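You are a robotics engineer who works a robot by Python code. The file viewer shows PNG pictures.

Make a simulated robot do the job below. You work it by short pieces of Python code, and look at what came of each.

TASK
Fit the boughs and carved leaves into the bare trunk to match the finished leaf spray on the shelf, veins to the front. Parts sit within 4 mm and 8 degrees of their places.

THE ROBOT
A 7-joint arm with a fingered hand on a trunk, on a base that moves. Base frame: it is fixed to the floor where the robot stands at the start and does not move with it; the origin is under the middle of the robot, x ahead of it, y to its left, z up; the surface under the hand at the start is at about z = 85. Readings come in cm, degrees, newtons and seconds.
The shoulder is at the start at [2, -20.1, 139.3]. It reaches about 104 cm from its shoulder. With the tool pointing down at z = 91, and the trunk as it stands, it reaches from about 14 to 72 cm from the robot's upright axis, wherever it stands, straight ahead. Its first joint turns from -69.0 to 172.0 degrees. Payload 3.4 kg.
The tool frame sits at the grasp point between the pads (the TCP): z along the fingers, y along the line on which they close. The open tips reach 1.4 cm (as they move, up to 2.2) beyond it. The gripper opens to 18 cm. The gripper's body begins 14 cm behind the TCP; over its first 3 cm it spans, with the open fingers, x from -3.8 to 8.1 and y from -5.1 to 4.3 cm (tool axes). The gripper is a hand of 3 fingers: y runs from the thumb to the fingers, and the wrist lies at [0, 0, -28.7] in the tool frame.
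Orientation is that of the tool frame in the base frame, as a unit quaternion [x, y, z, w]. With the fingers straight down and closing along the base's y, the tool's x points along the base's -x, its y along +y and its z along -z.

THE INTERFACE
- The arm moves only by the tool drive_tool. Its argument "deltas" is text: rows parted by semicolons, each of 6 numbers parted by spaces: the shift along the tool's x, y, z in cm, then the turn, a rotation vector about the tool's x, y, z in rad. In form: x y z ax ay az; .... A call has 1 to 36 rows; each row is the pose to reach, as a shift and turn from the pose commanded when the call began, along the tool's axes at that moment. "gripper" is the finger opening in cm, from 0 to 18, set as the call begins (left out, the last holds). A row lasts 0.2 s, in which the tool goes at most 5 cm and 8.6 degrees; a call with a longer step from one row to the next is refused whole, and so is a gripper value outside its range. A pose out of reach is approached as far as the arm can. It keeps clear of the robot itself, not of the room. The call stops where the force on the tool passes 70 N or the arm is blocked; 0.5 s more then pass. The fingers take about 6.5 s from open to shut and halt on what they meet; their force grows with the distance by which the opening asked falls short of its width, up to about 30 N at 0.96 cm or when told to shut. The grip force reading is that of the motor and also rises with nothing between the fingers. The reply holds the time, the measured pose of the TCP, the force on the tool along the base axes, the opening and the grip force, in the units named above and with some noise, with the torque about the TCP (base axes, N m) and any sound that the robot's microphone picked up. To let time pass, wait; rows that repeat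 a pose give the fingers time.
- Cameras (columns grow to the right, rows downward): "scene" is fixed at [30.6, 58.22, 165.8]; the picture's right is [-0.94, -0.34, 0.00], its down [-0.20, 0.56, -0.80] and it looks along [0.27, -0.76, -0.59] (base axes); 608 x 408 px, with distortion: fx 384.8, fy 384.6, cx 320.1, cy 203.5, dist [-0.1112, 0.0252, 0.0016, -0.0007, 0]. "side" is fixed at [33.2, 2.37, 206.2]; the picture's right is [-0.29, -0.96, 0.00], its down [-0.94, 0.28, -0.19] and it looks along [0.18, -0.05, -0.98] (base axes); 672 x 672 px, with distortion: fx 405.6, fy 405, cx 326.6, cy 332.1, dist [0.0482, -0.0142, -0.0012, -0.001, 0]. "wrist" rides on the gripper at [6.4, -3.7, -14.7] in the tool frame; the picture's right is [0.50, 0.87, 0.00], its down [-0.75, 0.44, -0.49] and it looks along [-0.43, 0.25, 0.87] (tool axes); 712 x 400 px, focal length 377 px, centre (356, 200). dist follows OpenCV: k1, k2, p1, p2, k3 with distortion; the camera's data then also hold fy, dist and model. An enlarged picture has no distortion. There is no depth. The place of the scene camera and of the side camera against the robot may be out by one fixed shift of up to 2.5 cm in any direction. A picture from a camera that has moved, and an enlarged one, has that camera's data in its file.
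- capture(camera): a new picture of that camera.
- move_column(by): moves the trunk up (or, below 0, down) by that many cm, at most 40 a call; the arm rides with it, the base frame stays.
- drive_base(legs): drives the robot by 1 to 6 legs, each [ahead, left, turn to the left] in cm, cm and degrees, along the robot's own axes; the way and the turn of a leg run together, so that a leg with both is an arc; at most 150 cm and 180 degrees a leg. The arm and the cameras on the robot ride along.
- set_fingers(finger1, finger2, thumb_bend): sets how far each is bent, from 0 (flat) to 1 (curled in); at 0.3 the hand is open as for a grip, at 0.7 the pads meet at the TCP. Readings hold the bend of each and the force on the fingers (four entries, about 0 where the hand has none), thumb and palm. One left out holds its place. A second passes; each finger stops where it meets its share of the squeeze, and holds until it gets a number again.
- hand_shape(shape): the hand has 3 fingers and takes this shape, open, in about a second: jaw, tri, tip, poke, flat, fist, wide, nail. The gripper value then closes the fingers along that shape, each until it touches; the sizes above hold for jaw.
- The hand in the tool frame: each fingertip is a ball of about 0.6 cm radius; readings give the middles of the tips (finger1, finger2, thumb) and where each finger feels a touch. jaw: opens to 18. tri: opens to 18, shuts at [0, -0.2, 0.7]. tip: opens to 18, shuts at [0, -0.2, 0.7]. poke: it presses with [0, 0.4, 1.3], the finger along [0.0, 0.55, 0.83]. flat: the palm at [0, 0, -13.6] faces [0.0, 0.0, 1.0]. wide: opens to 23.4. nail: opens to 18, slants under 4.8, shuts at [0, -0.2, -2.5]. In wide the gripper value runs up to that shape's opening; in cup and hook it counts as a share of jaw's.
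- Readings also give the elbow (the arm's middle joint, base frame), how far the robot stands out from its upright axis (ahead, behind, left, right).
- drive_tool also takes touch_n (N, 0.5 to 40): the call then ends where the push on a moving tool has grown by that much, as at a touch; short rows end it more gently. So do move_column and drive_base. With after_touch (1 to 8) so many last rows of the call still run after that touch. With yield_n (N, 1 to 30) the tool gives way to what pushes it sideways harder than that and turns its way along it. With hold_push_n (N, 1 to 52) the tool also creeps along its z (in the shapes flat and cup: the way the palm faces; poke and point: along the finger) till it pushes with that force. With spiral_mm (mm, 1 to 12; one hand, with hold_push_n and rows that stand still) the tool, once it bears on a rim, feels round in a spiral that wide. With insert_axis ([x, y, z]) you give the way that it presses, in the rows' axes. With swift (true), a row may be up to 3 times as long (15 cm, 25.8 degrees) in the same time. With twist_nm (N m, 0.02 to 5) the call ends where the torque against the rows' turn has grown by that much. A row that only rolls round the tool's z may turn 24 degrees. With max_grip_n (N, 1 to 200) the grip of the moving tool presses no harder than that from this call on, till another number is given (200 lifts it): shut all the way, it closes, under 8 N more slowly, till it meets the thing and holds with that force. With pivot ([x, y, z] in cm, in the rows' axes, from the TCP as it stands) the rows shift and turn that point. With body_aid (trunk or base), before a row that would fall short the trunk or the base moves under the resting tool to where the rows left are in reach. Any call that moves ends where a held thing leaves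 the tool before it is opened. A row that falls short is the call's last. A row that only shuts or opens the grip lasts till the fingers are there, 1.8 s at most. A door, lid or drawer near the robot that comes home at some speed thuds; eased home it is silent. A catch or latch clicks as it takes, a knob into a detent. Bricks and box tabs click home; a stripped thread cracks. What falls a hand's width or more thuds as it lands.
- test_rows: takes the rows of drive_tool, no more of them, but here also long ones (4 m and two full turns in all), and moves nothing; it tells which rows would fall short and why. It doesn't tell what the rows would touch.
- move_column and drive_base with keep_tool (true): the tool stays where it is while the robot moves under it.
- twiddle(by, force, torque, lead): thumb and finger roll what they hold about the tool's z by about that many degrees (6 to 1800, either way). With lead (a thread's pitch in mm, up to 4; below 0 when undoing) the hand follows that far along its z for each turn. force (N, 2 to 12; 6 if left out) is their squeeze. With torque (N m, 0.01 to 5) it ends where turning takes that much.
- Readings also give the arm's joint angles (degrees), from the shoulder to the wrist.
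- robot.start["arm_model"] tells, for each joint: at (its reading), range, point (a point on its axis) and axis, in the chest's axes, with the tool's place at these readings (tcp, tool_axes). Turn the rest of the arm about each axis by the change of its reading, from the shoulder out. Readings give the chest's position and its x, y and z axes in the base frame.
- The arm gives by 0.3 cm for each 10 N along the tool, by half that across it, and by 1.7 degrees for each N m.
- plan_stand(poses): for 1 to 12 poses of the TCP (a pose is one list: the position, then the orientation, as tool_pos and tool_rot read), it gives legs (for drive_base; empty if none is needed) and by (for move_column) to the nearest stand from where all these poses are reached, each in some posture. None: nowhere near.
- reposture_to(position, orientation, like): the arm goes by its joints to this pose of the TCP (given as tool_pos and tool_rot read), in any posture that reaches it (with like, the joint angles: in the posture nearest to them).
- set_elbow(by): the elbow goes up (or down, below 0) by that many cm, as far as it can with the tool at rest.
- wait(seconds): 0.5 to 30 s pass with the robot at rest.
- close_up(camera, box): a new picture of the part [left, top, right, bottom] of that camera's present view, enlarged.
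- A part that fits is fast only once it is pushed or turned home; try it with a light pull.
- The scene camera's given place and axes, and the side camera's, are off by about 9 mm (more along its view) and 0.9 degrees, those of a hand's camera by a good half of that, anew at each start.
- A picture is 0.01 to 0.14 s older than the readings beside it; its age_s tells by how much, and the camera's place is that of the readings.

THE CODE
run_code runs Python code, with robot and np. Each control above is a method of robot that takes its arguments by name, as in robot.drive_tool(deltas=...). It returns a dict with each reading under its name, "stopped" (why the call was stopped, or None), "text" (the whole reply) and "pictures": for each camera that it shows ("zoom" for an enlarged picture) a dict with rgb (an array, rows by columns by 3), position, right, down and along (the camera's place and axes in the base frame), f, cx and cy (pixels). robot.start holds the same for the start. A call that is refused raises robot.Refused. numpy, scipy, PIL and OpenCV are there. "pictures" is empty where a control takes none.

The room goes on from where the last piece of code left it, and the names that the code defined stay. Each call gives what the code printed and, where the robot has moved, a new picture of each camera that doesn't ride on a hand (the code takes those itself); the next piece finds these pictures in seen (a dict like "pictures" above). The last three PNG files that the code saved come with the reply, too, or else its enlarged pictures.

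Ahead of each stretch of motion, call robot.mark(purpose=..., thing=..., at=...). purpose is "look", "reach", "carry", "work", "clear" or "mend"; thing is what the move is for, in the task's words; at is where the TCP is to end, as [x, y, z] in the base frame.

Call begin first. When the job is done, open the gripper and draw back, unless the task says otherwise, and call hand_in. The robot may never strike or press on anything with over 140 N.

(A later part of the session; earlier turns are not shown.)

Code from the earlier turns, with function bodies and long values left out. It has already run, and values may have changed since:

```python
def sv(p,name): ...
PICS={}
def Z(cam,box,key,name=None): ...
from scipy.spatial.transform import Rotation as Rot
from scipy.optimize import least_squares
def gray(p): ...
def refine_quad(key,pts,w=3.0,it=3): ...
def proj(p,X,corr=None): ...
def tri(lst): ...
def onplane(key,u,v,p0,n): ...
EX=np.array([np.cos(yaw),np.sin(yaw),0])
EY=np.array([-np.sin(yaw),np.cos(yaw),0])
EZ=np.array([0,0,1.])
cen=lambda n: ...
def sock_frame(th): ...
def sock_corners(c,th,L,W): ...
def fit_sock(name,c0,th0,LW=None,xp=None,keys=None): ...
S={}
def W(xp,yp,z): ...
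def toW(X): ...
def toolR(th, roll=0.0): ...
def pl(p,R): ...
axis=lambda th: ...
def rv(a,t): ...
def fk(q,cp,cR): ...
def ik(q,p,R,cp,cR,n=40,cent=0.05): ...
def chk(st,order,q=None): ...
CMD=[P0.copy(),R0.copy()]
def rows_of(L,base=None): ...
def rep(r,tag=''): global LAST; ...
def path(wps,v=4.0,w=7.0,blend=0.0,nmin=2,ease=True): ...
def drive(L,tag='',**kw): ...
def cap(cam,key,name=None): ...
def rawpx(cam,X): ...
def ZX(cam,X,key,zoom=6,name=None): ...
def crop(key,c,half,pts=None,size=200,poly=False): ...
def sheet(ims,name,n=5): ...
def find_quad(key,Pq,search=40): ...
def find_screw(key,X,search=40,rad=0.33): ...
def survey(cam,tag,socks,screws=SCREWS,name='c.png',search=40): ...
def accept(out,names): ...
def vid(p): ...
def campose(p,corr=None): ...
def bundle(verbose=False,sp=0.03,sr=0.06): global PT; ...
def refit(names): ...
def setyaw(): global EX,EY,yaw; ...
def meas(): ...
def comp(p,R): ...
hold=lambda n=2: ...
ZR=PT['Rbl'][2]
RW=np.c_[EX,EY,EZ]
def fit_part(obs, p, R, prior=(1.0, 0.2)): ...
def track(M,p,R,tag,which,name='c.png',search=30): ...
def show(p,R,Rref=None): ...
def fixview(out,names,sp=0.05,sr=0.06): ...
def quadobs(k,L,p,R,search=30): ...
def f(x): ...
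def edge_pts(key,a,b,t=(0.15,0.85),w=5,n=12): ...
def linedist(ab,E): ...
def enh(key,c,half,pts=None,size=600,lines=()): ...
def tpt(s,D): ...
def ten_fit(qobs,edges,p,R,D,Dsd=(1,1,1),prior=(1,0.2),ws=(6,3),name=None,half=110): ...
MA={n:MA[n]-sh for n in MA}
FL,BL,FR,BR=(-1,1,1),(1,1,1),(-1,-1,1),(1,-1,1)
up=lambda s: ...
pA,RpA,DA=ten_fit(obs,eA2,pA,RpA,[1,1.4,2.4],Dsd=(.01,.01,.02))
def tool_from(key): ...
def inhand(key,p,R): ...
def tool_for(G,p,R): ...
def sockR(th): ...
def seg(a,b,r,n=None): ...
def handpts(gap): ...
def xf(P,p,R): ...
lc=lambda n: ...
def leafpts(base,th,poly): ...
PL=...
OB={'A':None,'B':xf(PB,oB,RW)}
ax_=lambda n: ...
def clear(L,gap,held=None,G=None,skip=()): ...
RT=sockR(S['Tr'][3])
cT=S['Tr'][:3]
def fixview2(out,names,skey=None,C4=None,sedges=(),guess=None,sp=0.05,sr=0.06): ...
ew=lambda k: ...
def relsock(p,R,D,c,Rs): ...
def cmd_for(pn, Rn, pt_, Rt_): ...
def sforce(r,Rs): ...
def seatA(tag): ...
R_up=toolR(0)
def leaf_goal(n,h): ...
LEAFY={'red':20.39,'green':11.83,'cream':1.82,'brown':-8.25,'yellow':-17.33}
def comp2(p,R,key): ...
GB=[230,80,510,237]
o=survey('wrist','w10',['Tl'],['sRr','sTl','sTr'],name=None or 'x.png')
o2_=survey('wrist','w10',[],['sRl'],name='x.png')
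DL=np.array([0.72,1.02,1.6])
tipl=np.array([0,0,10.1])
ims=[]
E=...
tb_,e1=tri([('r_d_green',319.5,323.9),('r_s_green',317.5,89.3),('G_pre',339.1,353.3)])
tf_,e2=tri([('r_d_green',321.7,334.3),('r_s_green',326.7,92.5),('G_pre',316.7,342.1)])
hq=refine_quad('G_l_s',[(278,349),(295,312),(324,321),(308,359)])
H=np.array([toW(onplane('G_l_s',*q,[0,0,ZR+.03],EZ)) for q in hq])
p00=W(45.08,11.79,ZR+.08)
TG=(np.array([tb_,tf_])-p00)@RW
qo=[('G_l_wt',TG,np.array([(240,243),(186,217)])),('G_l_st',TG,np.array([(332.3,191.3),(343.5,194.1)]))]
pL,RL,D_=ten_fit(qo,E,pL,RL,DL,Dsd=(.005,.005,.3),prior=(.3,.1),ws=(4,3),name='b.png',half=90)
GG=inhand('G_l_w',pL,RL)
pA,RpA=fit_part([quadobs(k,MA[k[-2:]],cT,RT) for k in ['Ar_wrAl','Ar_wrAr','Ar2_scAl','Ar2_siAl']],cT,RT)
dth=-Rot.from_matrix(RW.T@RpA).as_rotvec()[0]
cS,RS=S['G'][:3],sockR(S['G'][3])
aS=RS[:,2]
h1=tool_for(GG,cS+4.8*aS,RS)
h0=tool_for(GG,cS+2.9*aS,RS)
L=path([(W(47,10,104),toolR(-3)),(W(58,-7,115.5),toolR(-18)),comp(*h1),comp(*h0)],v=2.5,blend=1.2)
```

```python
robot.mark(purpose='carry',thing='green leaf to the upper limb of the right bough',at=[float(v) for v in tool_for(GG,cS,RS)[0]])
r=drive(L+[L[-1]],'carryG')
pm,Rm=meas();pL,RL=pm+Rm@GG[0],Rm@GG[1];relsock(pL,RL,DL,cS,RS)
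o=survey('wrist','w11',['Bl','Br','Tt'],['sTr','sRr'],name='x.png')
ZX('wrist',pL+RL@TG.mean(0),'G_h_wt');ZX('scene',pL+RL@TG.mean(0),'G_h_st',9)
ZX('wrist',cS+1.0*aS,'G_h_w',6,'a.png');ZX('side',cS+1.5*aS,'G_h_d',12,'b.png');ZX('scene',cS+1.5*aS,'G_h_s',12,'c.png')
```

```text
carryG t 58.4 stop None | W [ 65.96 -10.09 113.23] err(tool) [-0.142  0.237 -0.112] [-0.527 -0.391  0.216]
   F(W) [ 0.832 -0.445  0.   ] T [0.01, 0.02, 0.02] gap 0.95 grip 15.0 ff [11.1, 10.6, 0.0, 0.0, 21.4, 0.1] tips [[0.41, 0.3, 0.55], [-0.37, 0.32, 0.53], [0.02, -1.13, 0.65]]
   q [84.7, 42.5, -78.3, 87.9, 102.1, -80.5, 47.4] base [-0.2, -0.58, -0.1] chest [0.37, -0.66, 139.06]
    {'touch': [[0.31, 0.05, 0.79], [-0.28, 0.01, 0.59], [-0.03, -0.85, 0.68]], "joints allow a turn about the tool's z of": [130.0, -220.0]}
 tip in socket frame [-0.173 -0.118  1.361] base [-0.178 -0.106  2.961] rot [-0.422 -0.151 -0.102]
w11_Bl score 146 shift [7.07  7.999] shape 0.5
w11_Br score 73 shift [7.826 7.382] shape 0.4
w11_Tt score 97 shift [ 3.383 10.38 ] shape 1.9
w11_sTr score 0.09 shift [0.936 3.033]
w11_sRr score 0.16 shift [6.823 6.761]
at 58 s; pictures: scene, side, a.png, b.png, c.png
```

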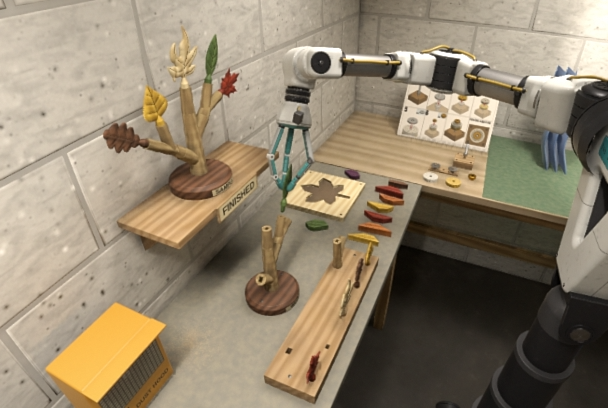

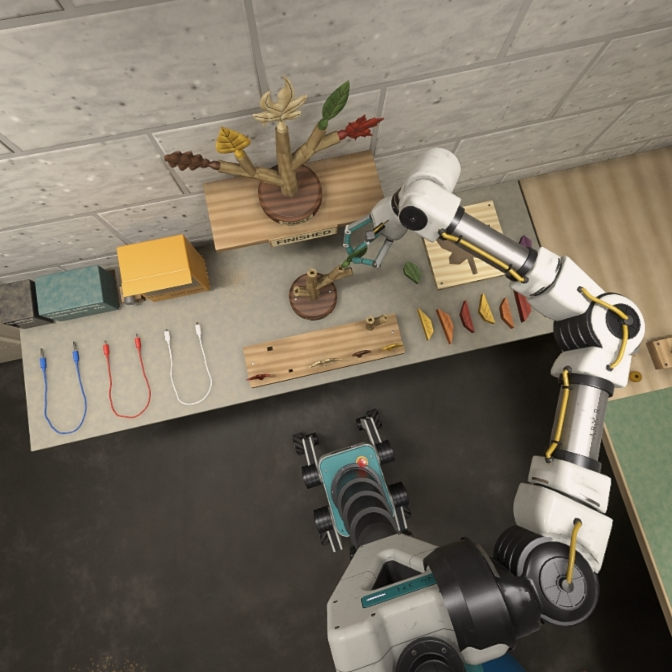

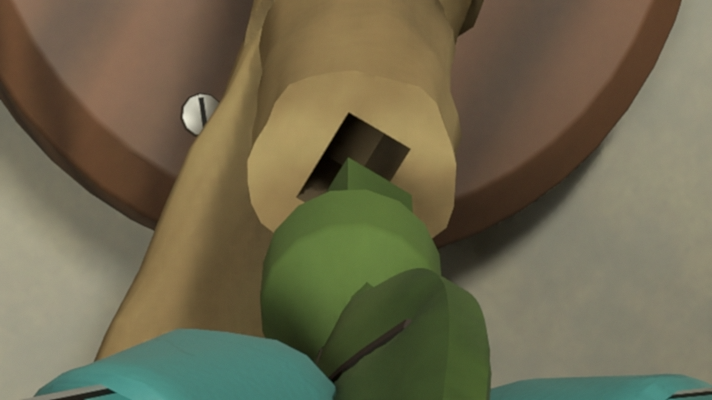

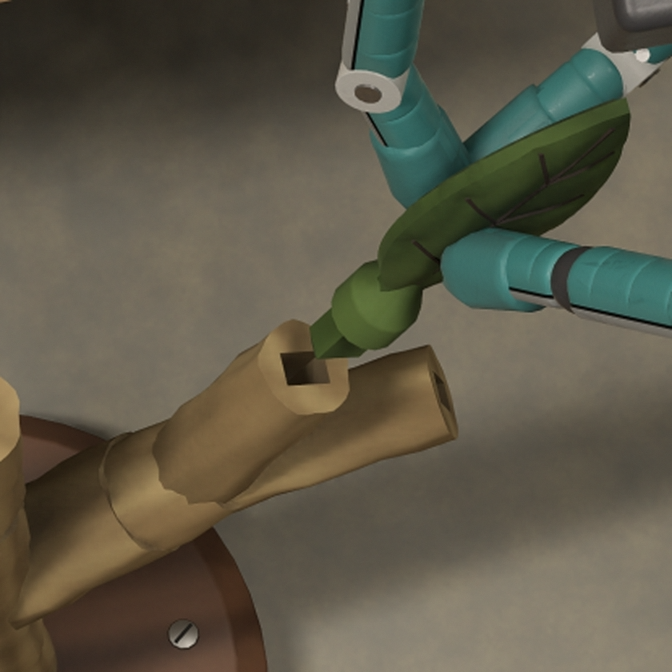

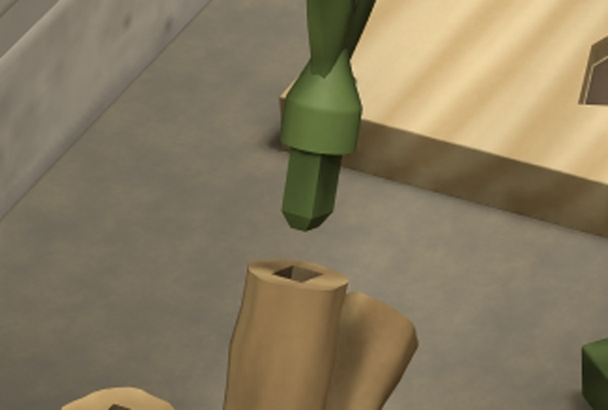

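```python
fixview2(o,['Bl','Br','Tt','sRr'],sp=0.1,sr=0.1)
def sock_edges_fit(n,items,thsd=0.3):
    # items: (key,i,j,t,w)
    x0=S[n].copy();x=x0[:4].copy()
    for it in range(2):
        C=sock_corners(x[:3],x[3],*x0[4:6]);EE=[edge_pts(k,*proj(k,C[[i,j]]),t,w if it==0 else min(w,3)) for k,i,j,t,w in items]
        def f(x):
            C=sock_corners(x[:3],x[3],*x0[4:6])
            return np.concatenate([linedist(proj(k,C[[i,j]]),E)/1.2 for (k,i,j,t,w),E in zip(items,EE)]+[(x[:3]-x0[:3])/0.1,[(x[3]-x0[3])/np.radians(thsd)]])
        s=least_squares(f,x,loss='soft_l1');x=s.x
    print(n,'moved',sockR(x0[3]).T@(x[:3]-x0[:3]),np.degrees(x[3]-x0[3]),'res',np.round(np.median(s.fun[:-4].reshape(len(items),-1),1)*1.2,1));S[n][:4]=x
all4=lambda k,w=4:[(k,i,(i+1)%4,(.2,.8),w) for i in range(4)]
sock_edges_fit('G',[('G_h_w',3,0,(.1,.9),6),('G_h_w',3,2,(.1,.8),6),('G_h_w',0,1,(.05,.3),6),('G_h_d',0,3,(.2,.8),4),('G_h_d',3,2,(.2,.8),4),('G_h_d',0,1,(.1,.5),4),('G_h_s',0,3,(.2,.8),3),('G_h_s',3,2,(.2,.8),3)])
cS,RS=S['G'][:3].copy(),sockR(S['G'][3]);aS=RS[:,2]
pL,RL=fit_part([('G_h_w',[tpt(FL,DL),tpt(BL,DL)],[(349,157),(411,194)]),('G_h_s',[tpt(FL,DL),tpt(BL,DL)],[(311,217),(281,211)]),('G_h_d',TG,[(626,97),(630,114)])],pL,RL,prior=(.2,.03))
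Ew=lambda k:[(k,FL,BL,(.1,.9)),(k,FL,FR,(.05,.3)),(k,FL,up(FL),(.08,.3)),(k,BL,up(BL),(.03,.15))]
E=Ew('G_h_w')+[('G_h_s',c,up(c),(.1,.7)) for c in (FL,BL,FR)]+[('G_h_s',FL,BL,(.2,.8)),('G_h_d',BL,up(BL),(.1,.4))]
pL,RL,D_=ten_fit([('G_h_d',TG,np.array([(626,97),(630,114)]))],E,pL,RL,DL,Dsd=(.005,.005,.01),prior=(.3,.1),ws=(4,3),name='a.png',half=130);relsock(pL,RL,DL,cS,RS)
print(proj('G_h_wt',pL+TG@RL.T));sv(PICS['G_h_wt'],'b.png')
```

```text
view fix [-0.027 -0.061 -0.052] [ 0.031 -0.057  0.031] rms 0.42
    Bl [0.287 0.351]
    Br [-0.384 -0.203]
    Tt [0.038 0.004]
    sRr [-0.033 -0.576]
G moved [-0.081 -0.008  0.011] 0.03256044123898693 res [-0.3 -0.2 -0.2 -0.6  0.3  0.5 -0.   0.1]
 fit rms px 0.97 sd [0.008 0.004 0.018] [0.067 0.082 0.728]
D [0.716 1.017 1.6  ] sd [0.004 0.005 0.013] [0.068 0.083 0.473] [0.004 0.006 0.01 ]
   G_h_w (-1, 1, 1) (1, 1, 1) 0.10 0.32
   G_h_w (-1, 1, 1) (-1, -1, 1) -0.47 0.16
   G_h_w (-1, 1, 1) (-1, 1, 0) 0.10 0.65
   G_h_w (1, 1, 1) (1, 1, 0) -0.88 0.02
   G_h_s (-1, 1, 1) (-1, 1, 0) 0.94 0.05
   G_h_s (1, 1, 1) (1, 1, 0) 0.54 0.08
   G_h_s (-1, -1, 1) (-1, -1, 0) 0.78 0.07
   G_h_s (-1, 1, 1) (1, 1, 1) -0.14 0.08
   G_h_d (1, 1, 1) (1, 1, 0) 0.75 0.03
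   G_h_d [-0.1  0.5 -0.  -2. ]
 tip in socket frame [ 0.005 -0.02   1.367] base [ 0.003 -0.009  2.967] rot [-0.417 -0.093  0.318]
[[419.83  222.654]
 [367.142 198.832]]
at 58 s; pictures: a.png, b.png
```

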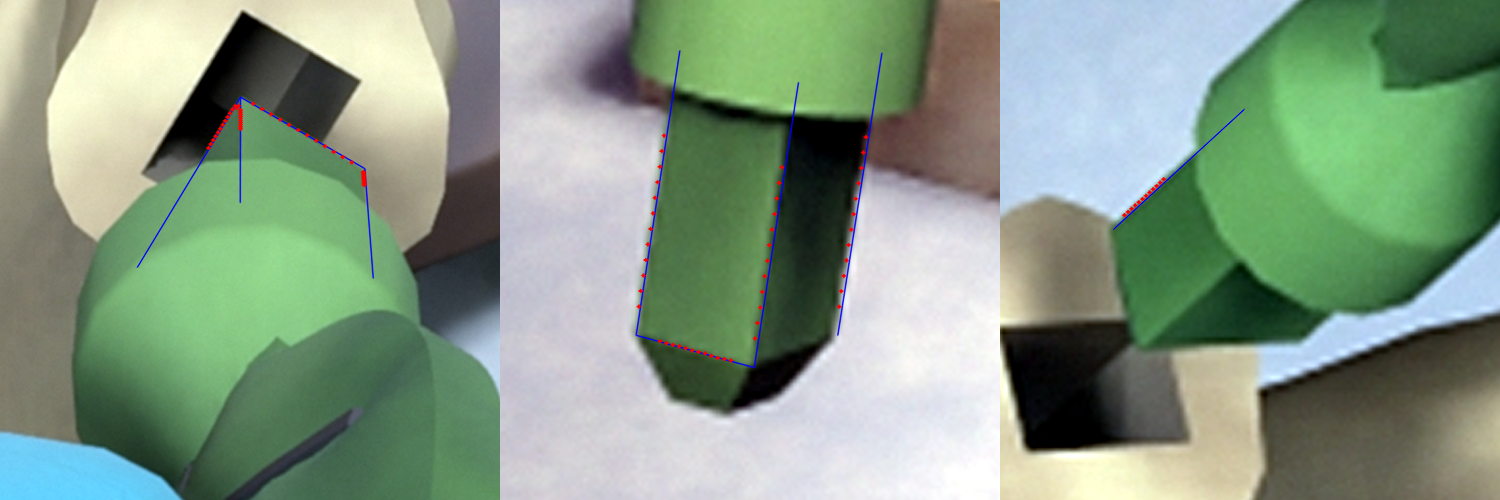

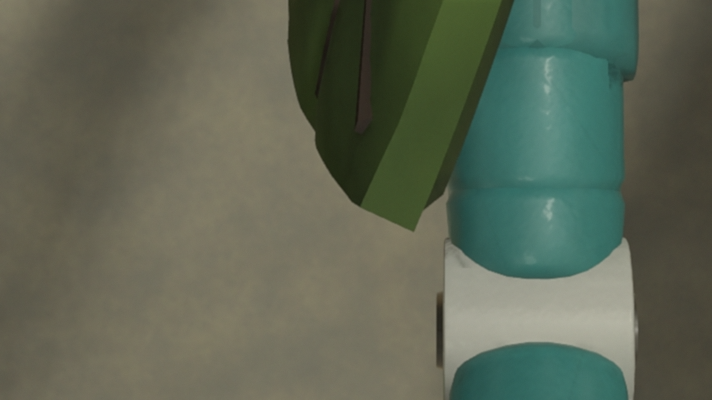

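```python
def tipcheck(k0,k1):
    a,b=[gray(PICS[k]).astype(np.float32) for k in (k0,k1)];return a,b
def insert(tag,pL,RL,cS,RS,D,wkey,over=0.42,fmax=4):
    aS=RS[:,2];G=inhand(wkey,pL,RL);d0=(pL-cS)@aS;d1=d0-0.25
    c1=cmd_for(pL,RL,cS+d1*aS,RS)
    n=int(np.ceil((d1-0.8)/0.2))
    L=path([c1],nmin=2,ease=False)+[(c1[0]-d*aS,c1[1]) for d in np.linspace(0,d1-0.8,n+1)[1:]]
    r=drive(L,'ins'+tag,touch_n=fmax);sforce(r,RS)
    pm,Rm=meas();p,R=pm+Rm@G[0],Rm@G[1];relsock(p,R,D,cS,RS)
    if r['stopped'] or (RS.T@np.array(r['contact_force']))[2]>fmax: print('NOT continued');return G,False
    return G,True
def seat(tag,G,cS,RS,D,over=0.42):
    aS=RS[:,2];pm,Rm=meas();d=(pm+Rm@G[0]-cS)@aS;d=(d+0.8)/2+over
    r=drive([(CMD[0]-x*aS,CMD[1]) for x in list(np.linspace(0,d,7)[1:])+[d,d]],'seat'+tag);sforce(r,RS)
    pm,Rm=meas();relsock(pm+Rm@G[0],Rm@G[1],D,cS,RS);return r
GG2,ok=insert('G',pL,RL,cS,RS,DL,'G_h_w')
ZX('wrist',cS+1.0*aS,'t1',6,'a.png');ZX('scene',cS+1.5*aS,'t2',12,'c.png')
```

```text
insG t 61.3 stop None | W [ 66.038  -9.322 111.08 ] err(tool) [-0.307  0.313 -0.011] [-0.461 -0.327  0.022]
   F(W) [-0.16   0.891  0.7  ] T [0.03, 0.0, -0.01] gap 0.95 grip 15.7 ff [11.3, 10.3, 0.0, 0.1, 21.5, 0.0] tips [[0.41, 0.3, 0.55], [-0.37, 0.32, 0.53], [0.02, -1.13, 0.65]]
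   q [82.8, 41.7, -78.5, 87.4, 101.2, -78.7, 47.0] base [-0.2, -0.58, -0.1] chest [0.36, -0.65, 139.06]
    {'touch': [[0.27, -0.02, 0.76], [-0.23, 0.01, 0.55], [0.04, -0.76, 0.76]], "joints allow a turn about the tool's z of": [130.0, -210.0]}
   F(socket) [-0.16   1.101  0.268] T [ 0.03  -0.002 -0.01 ]
 tip in socket frame [-0.011 -0.269 -0.974] base [-0.009 -0.266  0.626] rot [-0.106  0.051  0.322]
at 61 s; pictures: scene, side, a.png, c.png
```

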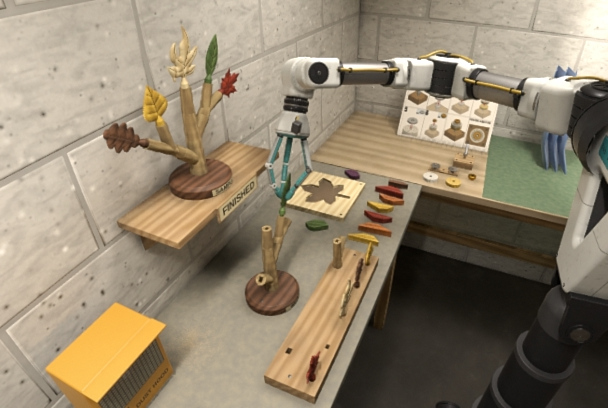

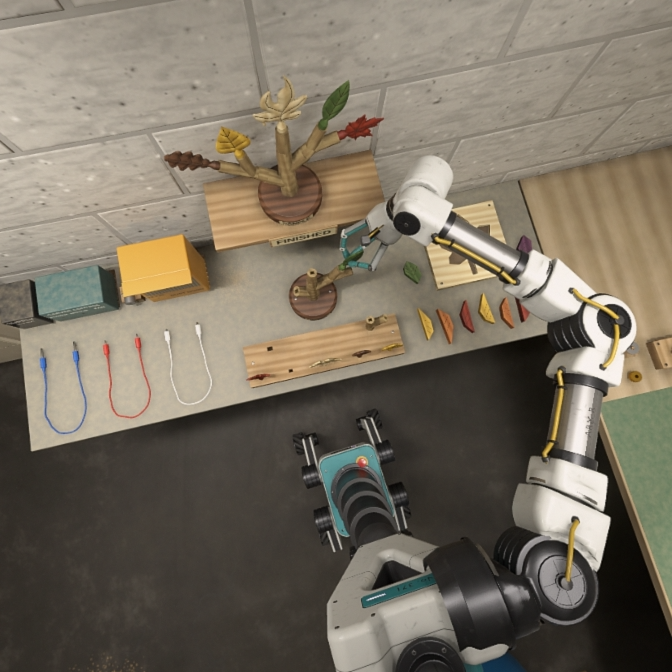

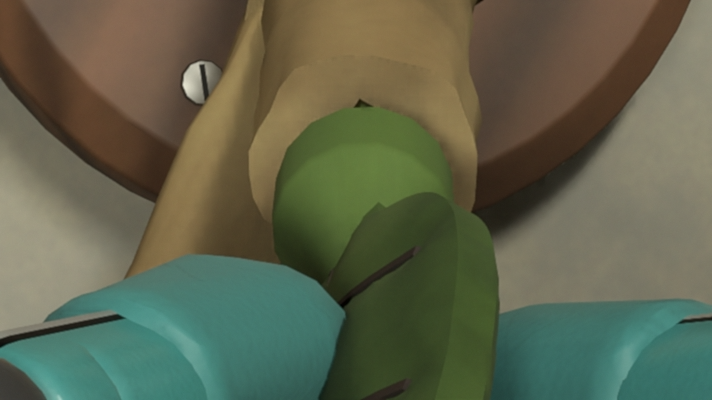

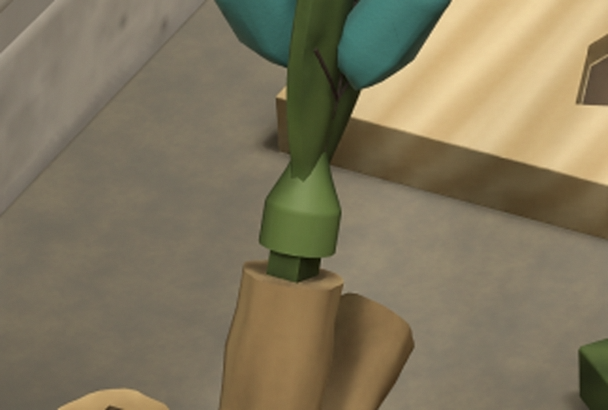

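```python
robot.mark(purpose='work',thing='press the green leaf home and try it',at=[float(v) for v in tool_for(GG2,cS,RS)[0]])
d=1.2
r=drive([(CMD[0]-x*aS+0.06*RS[:,1],CMD[1]) for x in list(np.linspace(0,d,7)[1:])+[d,d]],'seatG');sforce(r,RS)
pm,Rm=meas();relsock(pm+Rm@GG2[0],Rm@GG2[1],DL,cS,RS)
ZX('scene',cS+0.5*aS,'t1',12);ZX('side',cS+1.5*aS,'t3',9,'b.png')
F=(RS.T@np.array(r['mean force']))[2];d=F/15+0.15;print(d)
r=drive([(CMD[0]+x*aS,CMD[1]) for x in [d*.4,d*.8,d,d,d]],'pullG');sforce(r,RS)
ZX('scene',cS+0.5*aS,'t2',12);sheet([PICS['t1']['rgb'],PICS['t2']['rgb']],'a.png')
```

```text
seatG t 63.0 stop None | W [ 66.147  -8.854 110.71 ] err(tool) [-0.089  0.405 -0.681] [-0.731 -0.241  0.127]
   F(W) [-0.256 -3.626  9.1  ] T [0.01, 0.02, 0.02] gap 0.96 grip 15.0 ff [13.5, 12.4, 0.1, 0.1, 22.6, 0.0] tips [[0.41, 0.3, 0.55], [-0.37, 0.32, 0.53], [0.02, -1.13, 0.65]]
   q [82.2, 41.2, -78.5, 87.3, 100.5, -78.1, 47.4] base [-0.2, -0.59, -0.1] chest [0.33, -0.72, 139.12]
    {'mean force': [-0.12, -3.55, 8.34], 'touch': [[0.26, 0.0, 0.79], [-0.3, 0.05, 0.57], [-0.05, -0.86, 0.59]], "joints allow a turn about the tool's z of": [130.0, -220.0]}
   F(socket) [0.119 0.227 9.061] T [0.009 0.027 0.01 ]
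 tip in socket frame [ 0.128  0.015 -1.507] base [0.122 0.015 0.093] rot [-0.02  -0.217  0.214]
0.7540852777233809
pullG t 64.2 stop None | W [ 65.971  -8.926 110.76 ] err(tool) [-0.138  0.248  0.002] [-0.38  -0.25   0.039]
   F(W) [-0.572 -0.44  -0.6  ] T [0.0, 0.0, -0.03] gap 0.98 grip 15.1 ff [11.2, 10.5, 0.1, 0.1, 21.6, 0.1] tips [[0.41, 0.3, 0.55], [-0.37, 0.32, 0.53], [0.02, -1.13, 0.65]]
   q [82.3, 41.6, -78.3, 87.7, 100.8, -78.5, 47.4] base [-0.2, -0.57, -0.1] chest [0.49, -0.5, 139.24]
    {'mean force': [0.37, 0.28, -0.07], 'touch': [[0.25, 0.02, 0.76], [-0.21, 0.05, 0.61], [-0.02, -0.9, 0.64]], "joints allow a turn about the tool's z of": [130.0, -220.0]}
   F(socket) [ 0.35   0.248 -0.19 ] T [ 0.    -0.012 -0.027]
at 64 s; pictures: scene, side, b.png, a.png
```

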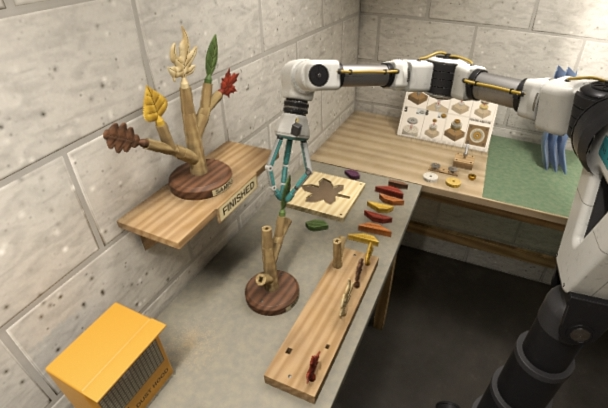

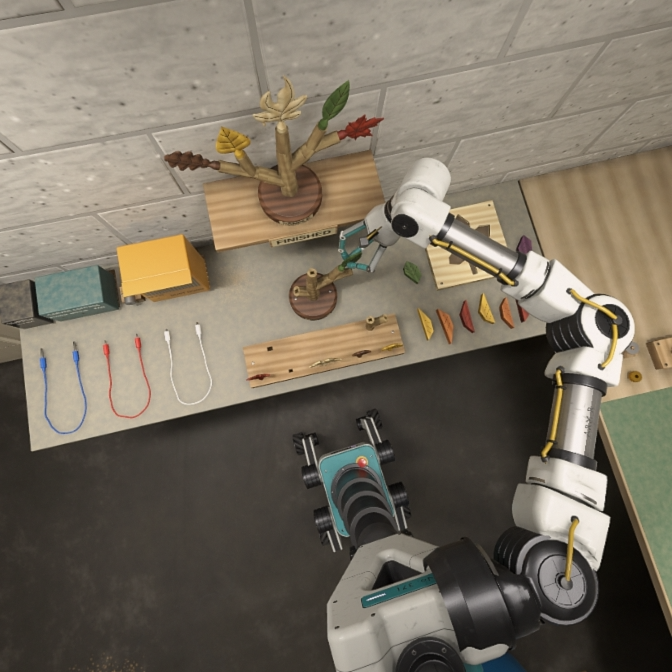

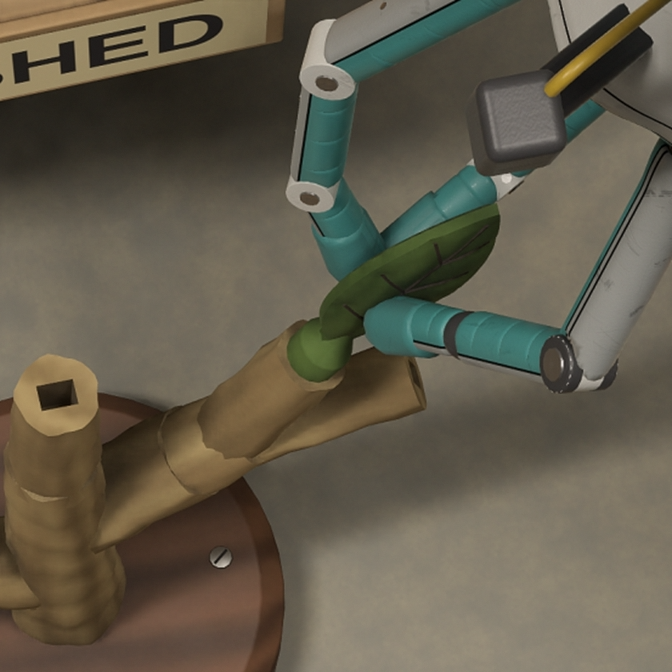

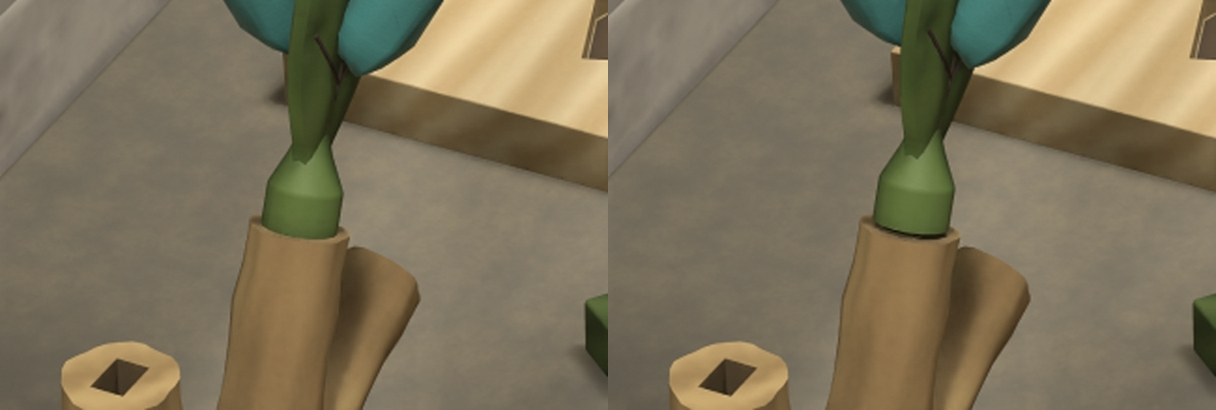

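```python
r=drive([(CMD[0]-x*aS,CMD[1]) for x in [0.2,0.35,0.35]],'seatG2');sforce(r,RS)
robot.mark(purpose='clear',thing='green leaf',at=[float(v) for v in meas()[0]+8.5*aS])
r=drive([(CMD[0]+0.1*aS,CMD[1])]*3,'relG',gripper=4.2)
OB['green']=xf(PL['green'],cS,RS)
L=path([(CMD[0]+9*aS+0.1*EX,CMD[1]),(W(57,-7,120),toolR(-17)),comp(leaf_goal('red',15),R_up),comp(leaf_goal('red',10.5),R_up)],v=2.8,blend=0.9)
clear(L,4.2);clear(L[5:-1],4.2);print(robot.test_rows(deltas=rows_of(L))['text'])
ZX('side',cS+3*aS,'t3',7,'b.png');cap('wrist','t','a.png')
```

```text
seatG2 t 65.0 stop None | W [ 66.038  -8.871 110.64 ] err(tool) [-0.137  0.309 -0.218] [-0.38  -0.25   0.039]
   F(W) [ 0.287 -1.284  2.7  ] T [0.03, 0.01, 0.0] gap 0.96 grip 14.8 ff [11.5, 10.6, 0.1, 0.0, 21.7, 0.1] tips [[0.41, 0.3, 0.55], [-0.37, 0.32, 0.53], [0.02, -1.13, 0.65]]
   q [82.2, 41.5, -78.3, 87.5, 100.7, -78.4, 47.3] base [-0.19, -0.58, -0.1] chest [0.46, -0.5, 139.24]
    {'touch': [[0.33, -0.01, 0.78], [-0.39, -0.01, 0.68], [-0.04, -0.83, 0.59]], "joints allow a turn about the tool's z of": [130.0, -220.0]}
   F(socket) [ 0.287 -0.049  2.989] T [ 0.029  0.011 -0.005]
relG t 66.8 stop None | W [ 66.003  -8.954 110.66 ] err(tool) [-0.204  0.275 -0.17 ] [-0.38  -0.25   0.039]
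   F(W) [ 0.918 -0.239  0.3  ] T [0.02, -0.02, 0.0] gap 4.33 grip 0.0 ff [0.0, 0.0, 0.0, 0.0, 0.1, 0.0] tips [[2.41, 1.44, 0.69], [-2.27, 1.42, 0.76], [0.0, -2.7, 0.7]]
   q [82.2, 41.5, -78.3, 87.7, 100.6, -78.3, 47.5] base [-0.2, -0.58, -0.1] chest [0.48, -0.51, 139.24]
    {'mean force': [-0.1, -0.14, 0.05], "joints allow a turn about the tool's z of": [130.0, -220.0]}
23 rows; clear: {('hand', 'green'): (0.4, 0), ('hand', 'red'): (1.8, 22), ('hand', 'shelf'): (2.3, 0), ('hand', 'sign'): (2.3, 0)}
17 rows; clear: {('hand', 'green'): (2.4, 0), ('hand', 'red'): (2.4, 16)}
every row is in reach
fingertips at the last pose, as now bent (base frame): [[48.4, 19.7, 98.5], [48.1, 15.1, 98.5], [44.2, 17.6, 98.5]]
at 67 s; pictures: scene, side, b.png, a.png
```

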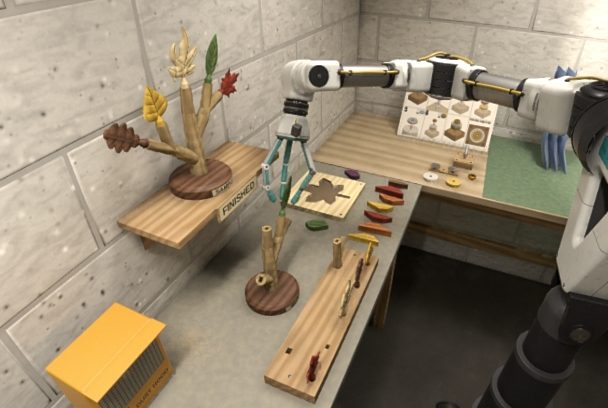

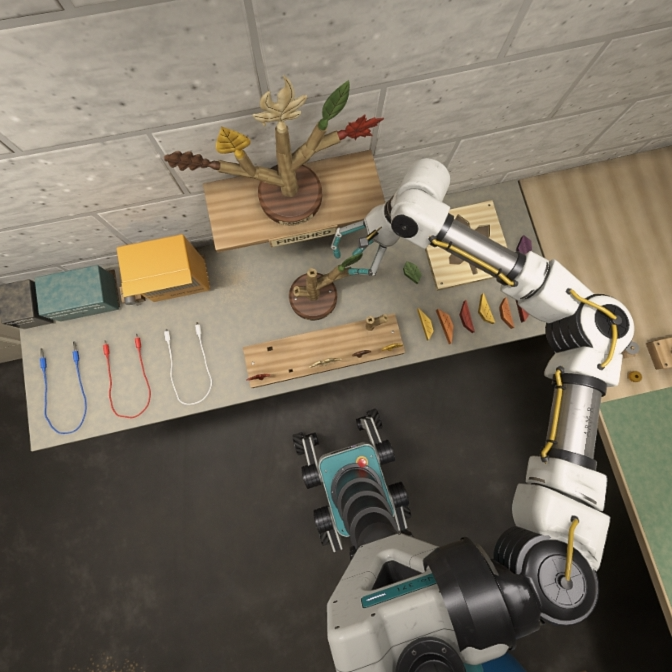

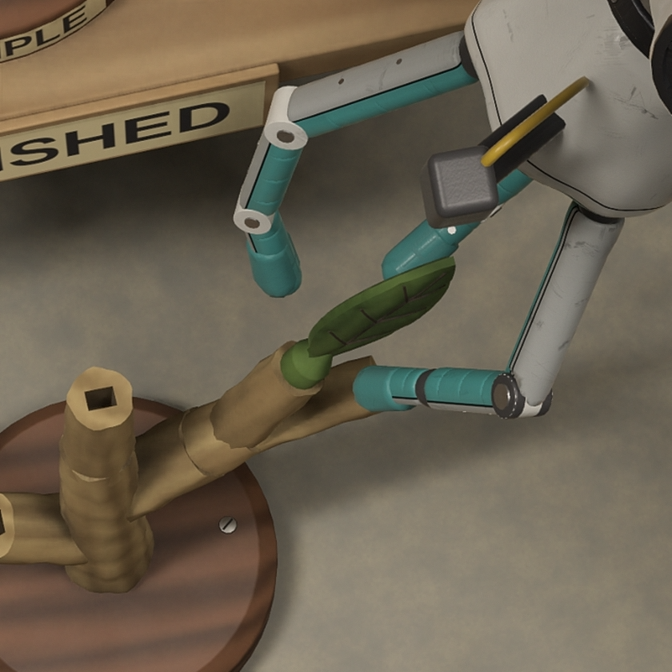

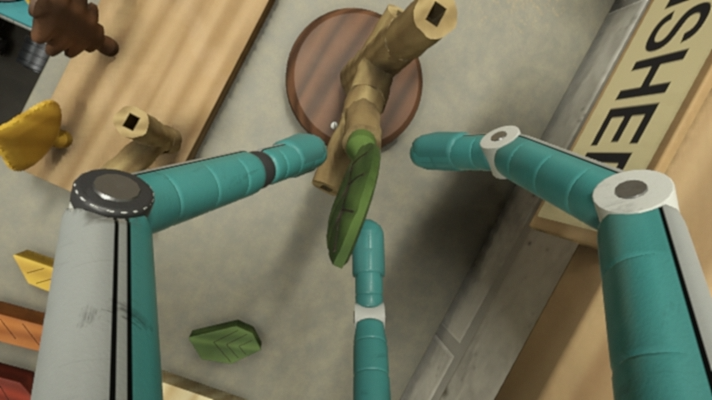

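```python
ZX('side',W(45.1,LEAFY['red'],ZR+4),'r_d_red2',16);ZX('scene',W(45.1,LEAFY['red'],ZR+4.5),'r_s_red2',9)
robot.mark(purpose='reach',thing='red leaf in the rack',at=[float(v) for v in leaf_goal('red',4.1)])
r=drive(L,'toRed')
o=survey('wrist','w12',['Tl','Bl'],['sRl','sRr','sTl','sTr'],name='x.png')
ZX('wrist',W(45.1,LEAFY['red'],ZR+5.5),'R_pre',3,'a.png');sv(PICS['r_d_red2'],'b.png');sv(PICS['r_s_red2'],'c.png')
```

```text
toRed t 72.1 stop None | W [45.579 20.547 99.24 ] err(tool) [-0.096  0.461  0.16 ] [-0.328 -0.084  0.378]
   F(W) [-0.193 -0.113 -0.4  ] T [0.04, -0.02, 0.03] gap 4.35 grip 0.1 ff [0.0, 0.0, 0.1, 0.0, 0.0, 0.1] tips [[2.41, 1.44, 0.69], [-2.27, 1.42, 0.76], [0.0, -2.7, 0.7]]
   q [81.8, 2.3, -98.3, 96.8, 80.5, -82.5, 99.9] base [-0.2, -0.58, -0.1] chest [0.51, -0.23, 139.21]
    {"joints allow a turn about the tool's z of": [90.0, -270.0]}
w12_sRl score 0.15 shift [10.843  3.679]
w12_sTl score 0.11 shift [10.945  5.221]
w12_sTr score 0.09 shift [10.375  6.727]
at 72 s; pictures: scene, side, a.png, b.png, c.png
```

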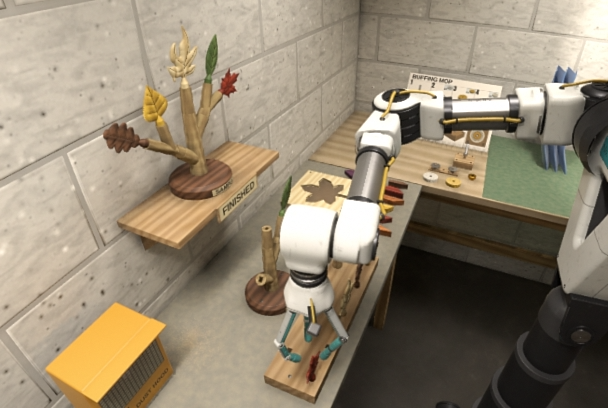

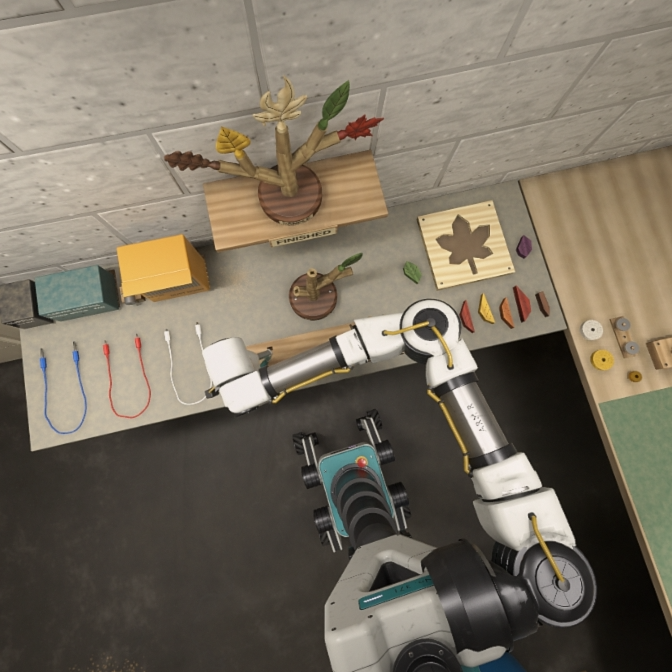

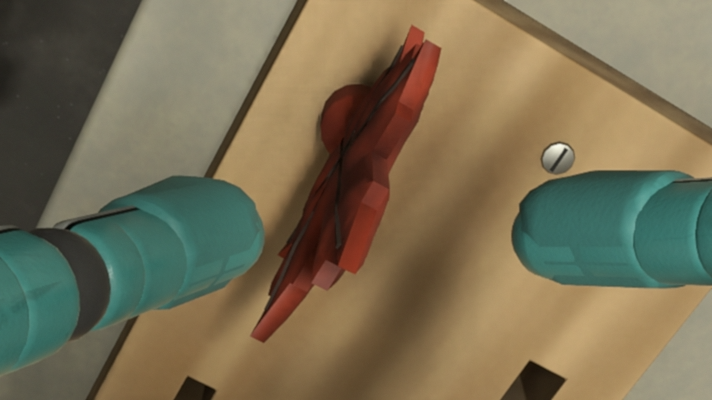

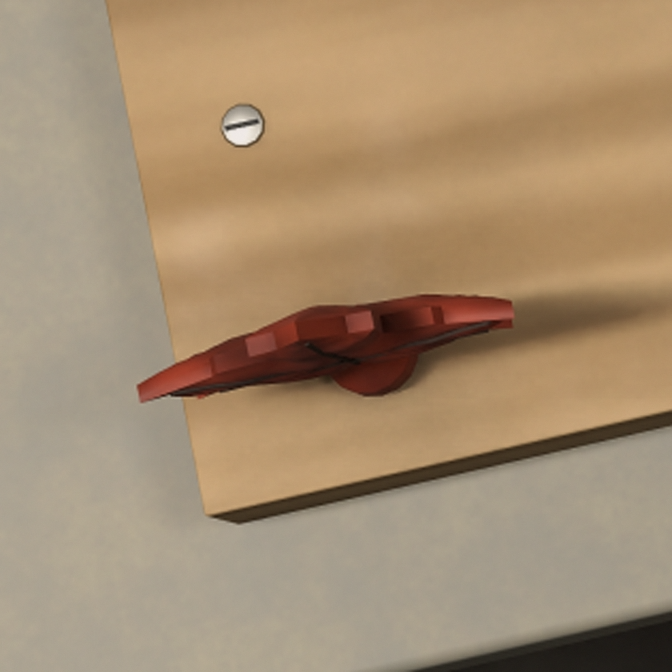

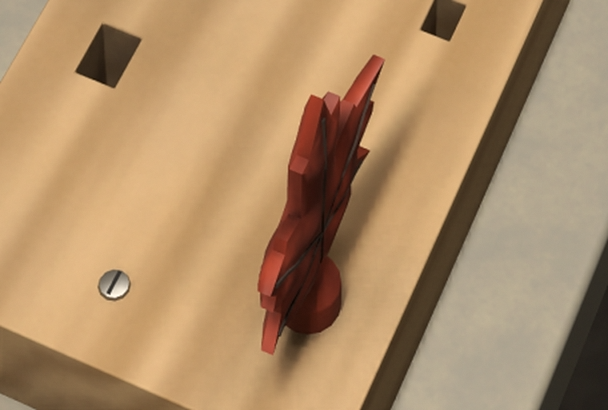

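```python
fixview2(o,list(o),sp=0.1,sr=0.1)
def landmarks(n,spec):
    p00=W(45.08,LEAFY[n]-0.03,ZR+.08);T=[]
    for l in spec:
        X,e=tri(l);T.append((X-p00)@RW);print(T[-1],e)
    return np.array(T),p00
w_,d_,s_='R_pre','r_d_red2','r_s_red2'
TR,p00=landmarks('red',[[(w_,250,334),(d_,513,316),(s_,384,58)],[(w_,264,343),(d_,512,301),(s_,374,55)],[(w_,425,40),(d_,141,403),(s_,274,310)],[(w_,441,48),(d_,137,386),(s_,260,306)],
 [(w_,411,25),(s_,274,354)],[(w_,424,31),(s_,261,350)],[(w_,338,265),(d_,299,338),(s_,323,98)],[(w_,356,273),(d_,296,320),(s_,311,95)]])
def pick(n,h,key,p00,dy=0,Rg=None,dx=0):
    Rg=R_up if Rg is None else Rg
    g=leaf_goal(n,h)+dy*EY+dx*EX
    r=drive(path([comp2(g,Rg,key)],v=1.6),'down '+n,gripper=3.2);off=Rg.T@(meas()[0]-g);print('off',off)
    assert np.abs(off).max()<0.35 and not r['stopped']
    r=drive(hold(3),'close '+n,gripper=0,max_grip_n=15)
    assert 0.55<r['finger_gap']<1.4
    pm,Rm=meas();return (Rm.T@(p00-pm),Rm.T@RW)
G=pick('red',3.9,'R_pre',p00);Z('wrist',GB,'R_grip','c.png')
robot.mark(purpose='carry',thing='red leaf to the lower limb of the right bough',at=[float(v) for v in S['R'][:3]+4.3*sockR(S['R'][3])[:,2]])
r=drive(path([(CMD[0]+4.5*EZ,CMD[1])],v=0.9),'liftR')
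pm,Rm=meas();pL,RL=pm+Rm@G[0],Rm@G[1]
o=survey('wrist','w13',[],['sRl','sTl','sTr'],name='x.png')
ZX('wrist',pL,'R_l_w',6,'a.png');ZX('scene',pL+3*EZ,'R_l_s',8,'b.png');ZX('wrist',pL+5.5*EZ,'R_l_wt',2,'c.png')
```

```text
view fix [-0.084 -0.031  0.054] [ 0.063 -0.083  0.065] rms 0.49
    sRl [0.175 0.056]
    sTl [-0.064  0.266]
    sTr [-0.539 -0.519]
[-0.575 -3.244  5.868] [0.052, 0.026, 0.042]
[-0.291 -3.275  5.826] [0.028, 0.001, 0.026]
[-0.595  3.206  5.467] [0.107, 0.074, 0.119]
[-0.278  3.226  5.436] [0.108, 0.064, 0.104]
[-0.43   2.763  2.618] [0.019, 0.019]
[-0.133  2.795  2.621] [0.001, 0.001]
[-0.437 -0.043  8.728] [0.042, 0.023, 0.031]
[-0.123 -0.044  8.662] [0.032, 0.019, 0.032]
down red t 73.7 stop None | W [45.529 20.403 92.96 ] err(tool) [-0.1    0.515  0.123] [-0.165 -0.009  0.223]
   F(W) [-0.027  0.399 -0.7  ] T [-0.02, 0.01, 0.0] gap 3.2 grip 0.1 ff [0.0, 0.0, 0.0, 0.1, 0.0, 0.0] tips [[1.9, 1.14, 0.76], [-2.03, 1.08, 0.68], [-0.03, -2.37, 0.69]]
   q [76.5, 1.3, -102.1, 92.8, 75.4, -78.7, 98.1] base [-0.2, -0.58, -0.1] chest [0.51, -0.22, 139.21]
    {"joints allow a turn about the tool's z of": [110.0, -270.0]}
off [ 0.013  0.129 -0.095]
close red t 75.5 stop None | W [45.531 20.374 92.94 ] err(tool) [-0.13   0.517  0.143] [-0.165 -0.009  0.301]
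   F(W) [-0.226  0.386 -0.1  ] T [-0.03, -0.04, 0.0] gap 1.04 grip 15.1 ff [0.0, 15.3, 0.1, 0.0, 15.7, 0.0] tips [[0.51, 0.51, 0.42], [-0.36, 0.66, 0.45], [0.01, -0.98, 0.76]]
   q [76.5, 1.3, -102.1, 92.9, 75.4, -78.7, 98.1] base [-0.2, -0.58, -0.1] chest [0.51, -0.21, 139.21]
    {'mean force': [0.02, 0.07, 0.12], 'touch': [None, [-0.26, 0.29, 0.55], [-0.02, -0.78, 0.6]], "joints allow a turn about the tool's z of": [110.0, -270.0]}
liftR t 77.3 stop None | W [45.412 20.355 97.22 ] err(tool) [-0.147  0.399  0.364] [-0.327 -0.004  0.301]
   F(W) [ 0.898  0.061 -0.1  ] T [0.02, 0.04, 0.0] gap 1.02 grip 14.8 ff [0.1, 15.7, 0.0, 0.0, 16.0, 0.0] tips [[0.51, 0.51, 0.42], [-0.36, 0.66, 0.45], [0.01, -0.98, 0.76]]
   q [80.1, 2.1, -99.5, 95.9, 78.8, -81.4, 99.2] base [-0.2, -0.58, -0.1] chest [0.5, -0.21, 139.25]
    {'touch': [None, [-0.19, 0.28, 0.6], [-0.06, -0.69, 0.56]], "joints allow a turn about the tool's z of": [90.0, -270.0]}
w13_sRl score 0.15 shift [27.573  2.942]
w13_sTl score 0.10 shift [20.191  5.06 ]
at 77 s; pictures: scene, side, a.png, b.png, c.png
```

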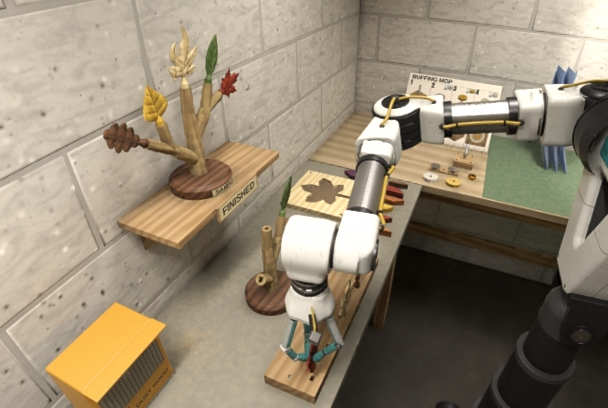

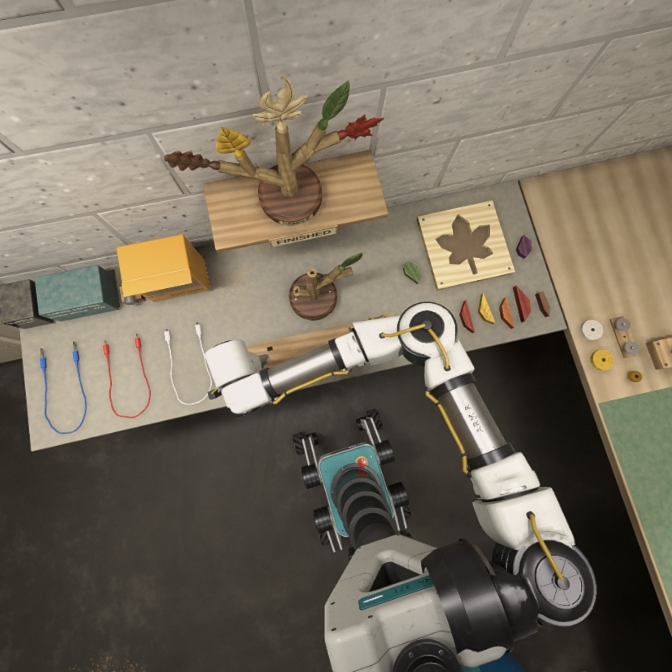

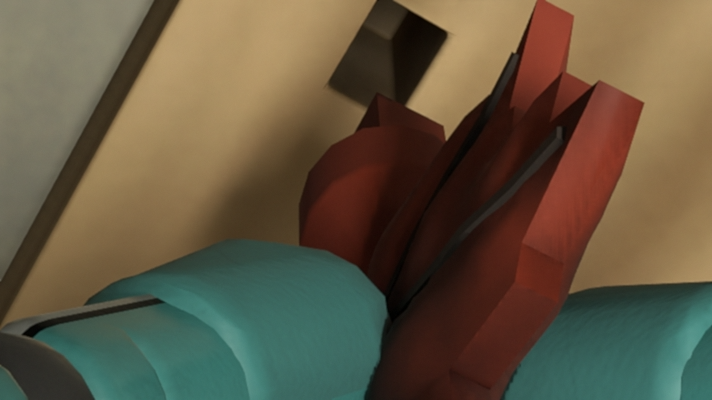

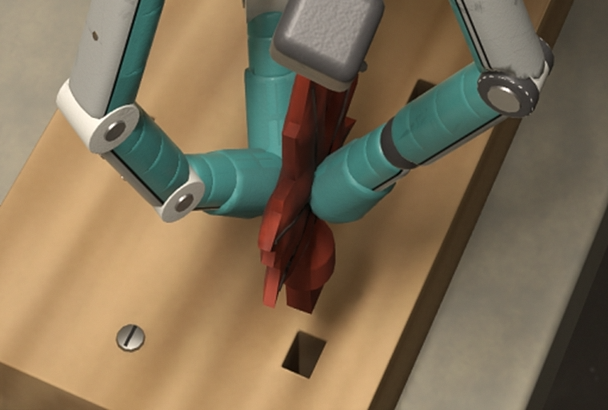

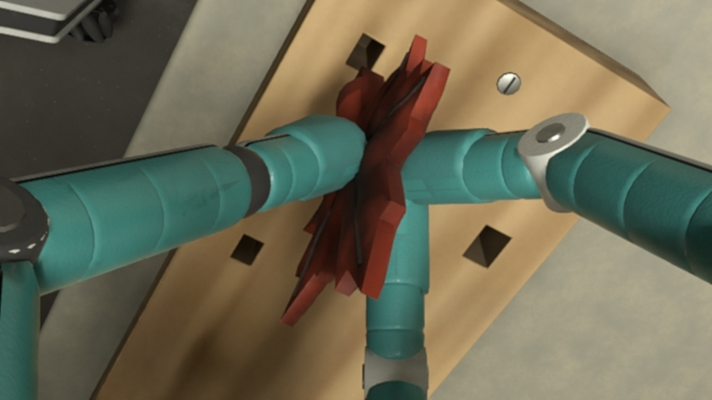

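```python
fixview2(o,list(o),sp=0.1,sr=0.1)
ob=[('R_l_w',[tpt(FL,DL),tpt(BL,DL)],[(377,93),(444,126)]),('R_l_w',TR[[2,3,5]],[(598,80),(644,102),(573,15)]),
('R_l_wt',TR[[0,1,4,6,7]],[(280,320),(293,326),(415,35),(361,292),(378,299)]),('R_l_s',[tpt(FL,DL),tpt(BL,DL),TR[4],TR[5]],[(313,313),(287,304),(275,307),(263,303)])]
pL,RL=fit_part(ob,pL,RL);show(pL,RL)
for k,Lc,uv in ob: print(k,(proj(k,pL+np.array(Lc)@RL.T)-uv).ravel().round(1))
GR=inhand('R_l_w',pL,RL);print(GR)
S['R'][:3]+=-0.06*EX
cS,RS=S['R'][:3].copy(),sockR(S['R'][3]);aS=RS[:,2]
h1=tool_for(GR,cS+5.0*aS,RS);h0=tool_for(GR,cS+3.0*aS,RS);OB['red']=None
L=path([(W(49,18,103),toolR(-4)),(W(54.5,0,108),toolR(-32)),(W(59,-17,108),toolR(-60)),comp(*h1),comp(*h0)],v=2.5,w=6,blend=1.2)
clear(L,1.0,PL['red'],GR);print(robot.test_rows(deltas=rows_of(L))['text'])
```

```text
view fix [-0.247 -0.031  0.053] [ 0.024 -0.082 -0.012] rms 0.85
    sRl [-0.34   0.021]
    sTl [-0.058 -0.138]
 fit rms px 3.74 sd [0.006 0.009 0.023] [0.052 0.055 0.1  ]
 pose W [45.048 20.267 92.698] rot [-0.644  1.206  1.055]
R_l_w [-0.4 -1.2 -1.4  0.8]
R_l_w [-0.6 -0.8 -2.2 -3.4  1.8 16.3]
R_l_wt [ 0.   0.4 -1.8 -1.   0.5  5.1  2.   2.7  1.   0.6]
R_l_s [-2.8  3.8 -1.7  3.3 -2.7 -2.7 -2.1 -1.8]
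(array([-0.193, -0.258,  4.596]), array([[ 0.016,  1.   ,  0.014],
       [ 1.   , -0.016,  0.02 ],
       [ 0.021,  0.013, -1.   ]]))
24 rows; clear: {('part', 'A'): (0.1, 23), ('part', 'green'): (3.3, 23), ('part', 'rack'): (3.0, 0)}
every row is in reach
fingertips at the last pose, as now bent (base frame): [[64.9, -21.0, 105.8], [64.9, -21.2, 105.0], [63.4, -20.8, 105.3]]
at 77 s; pictures: scene, side
```

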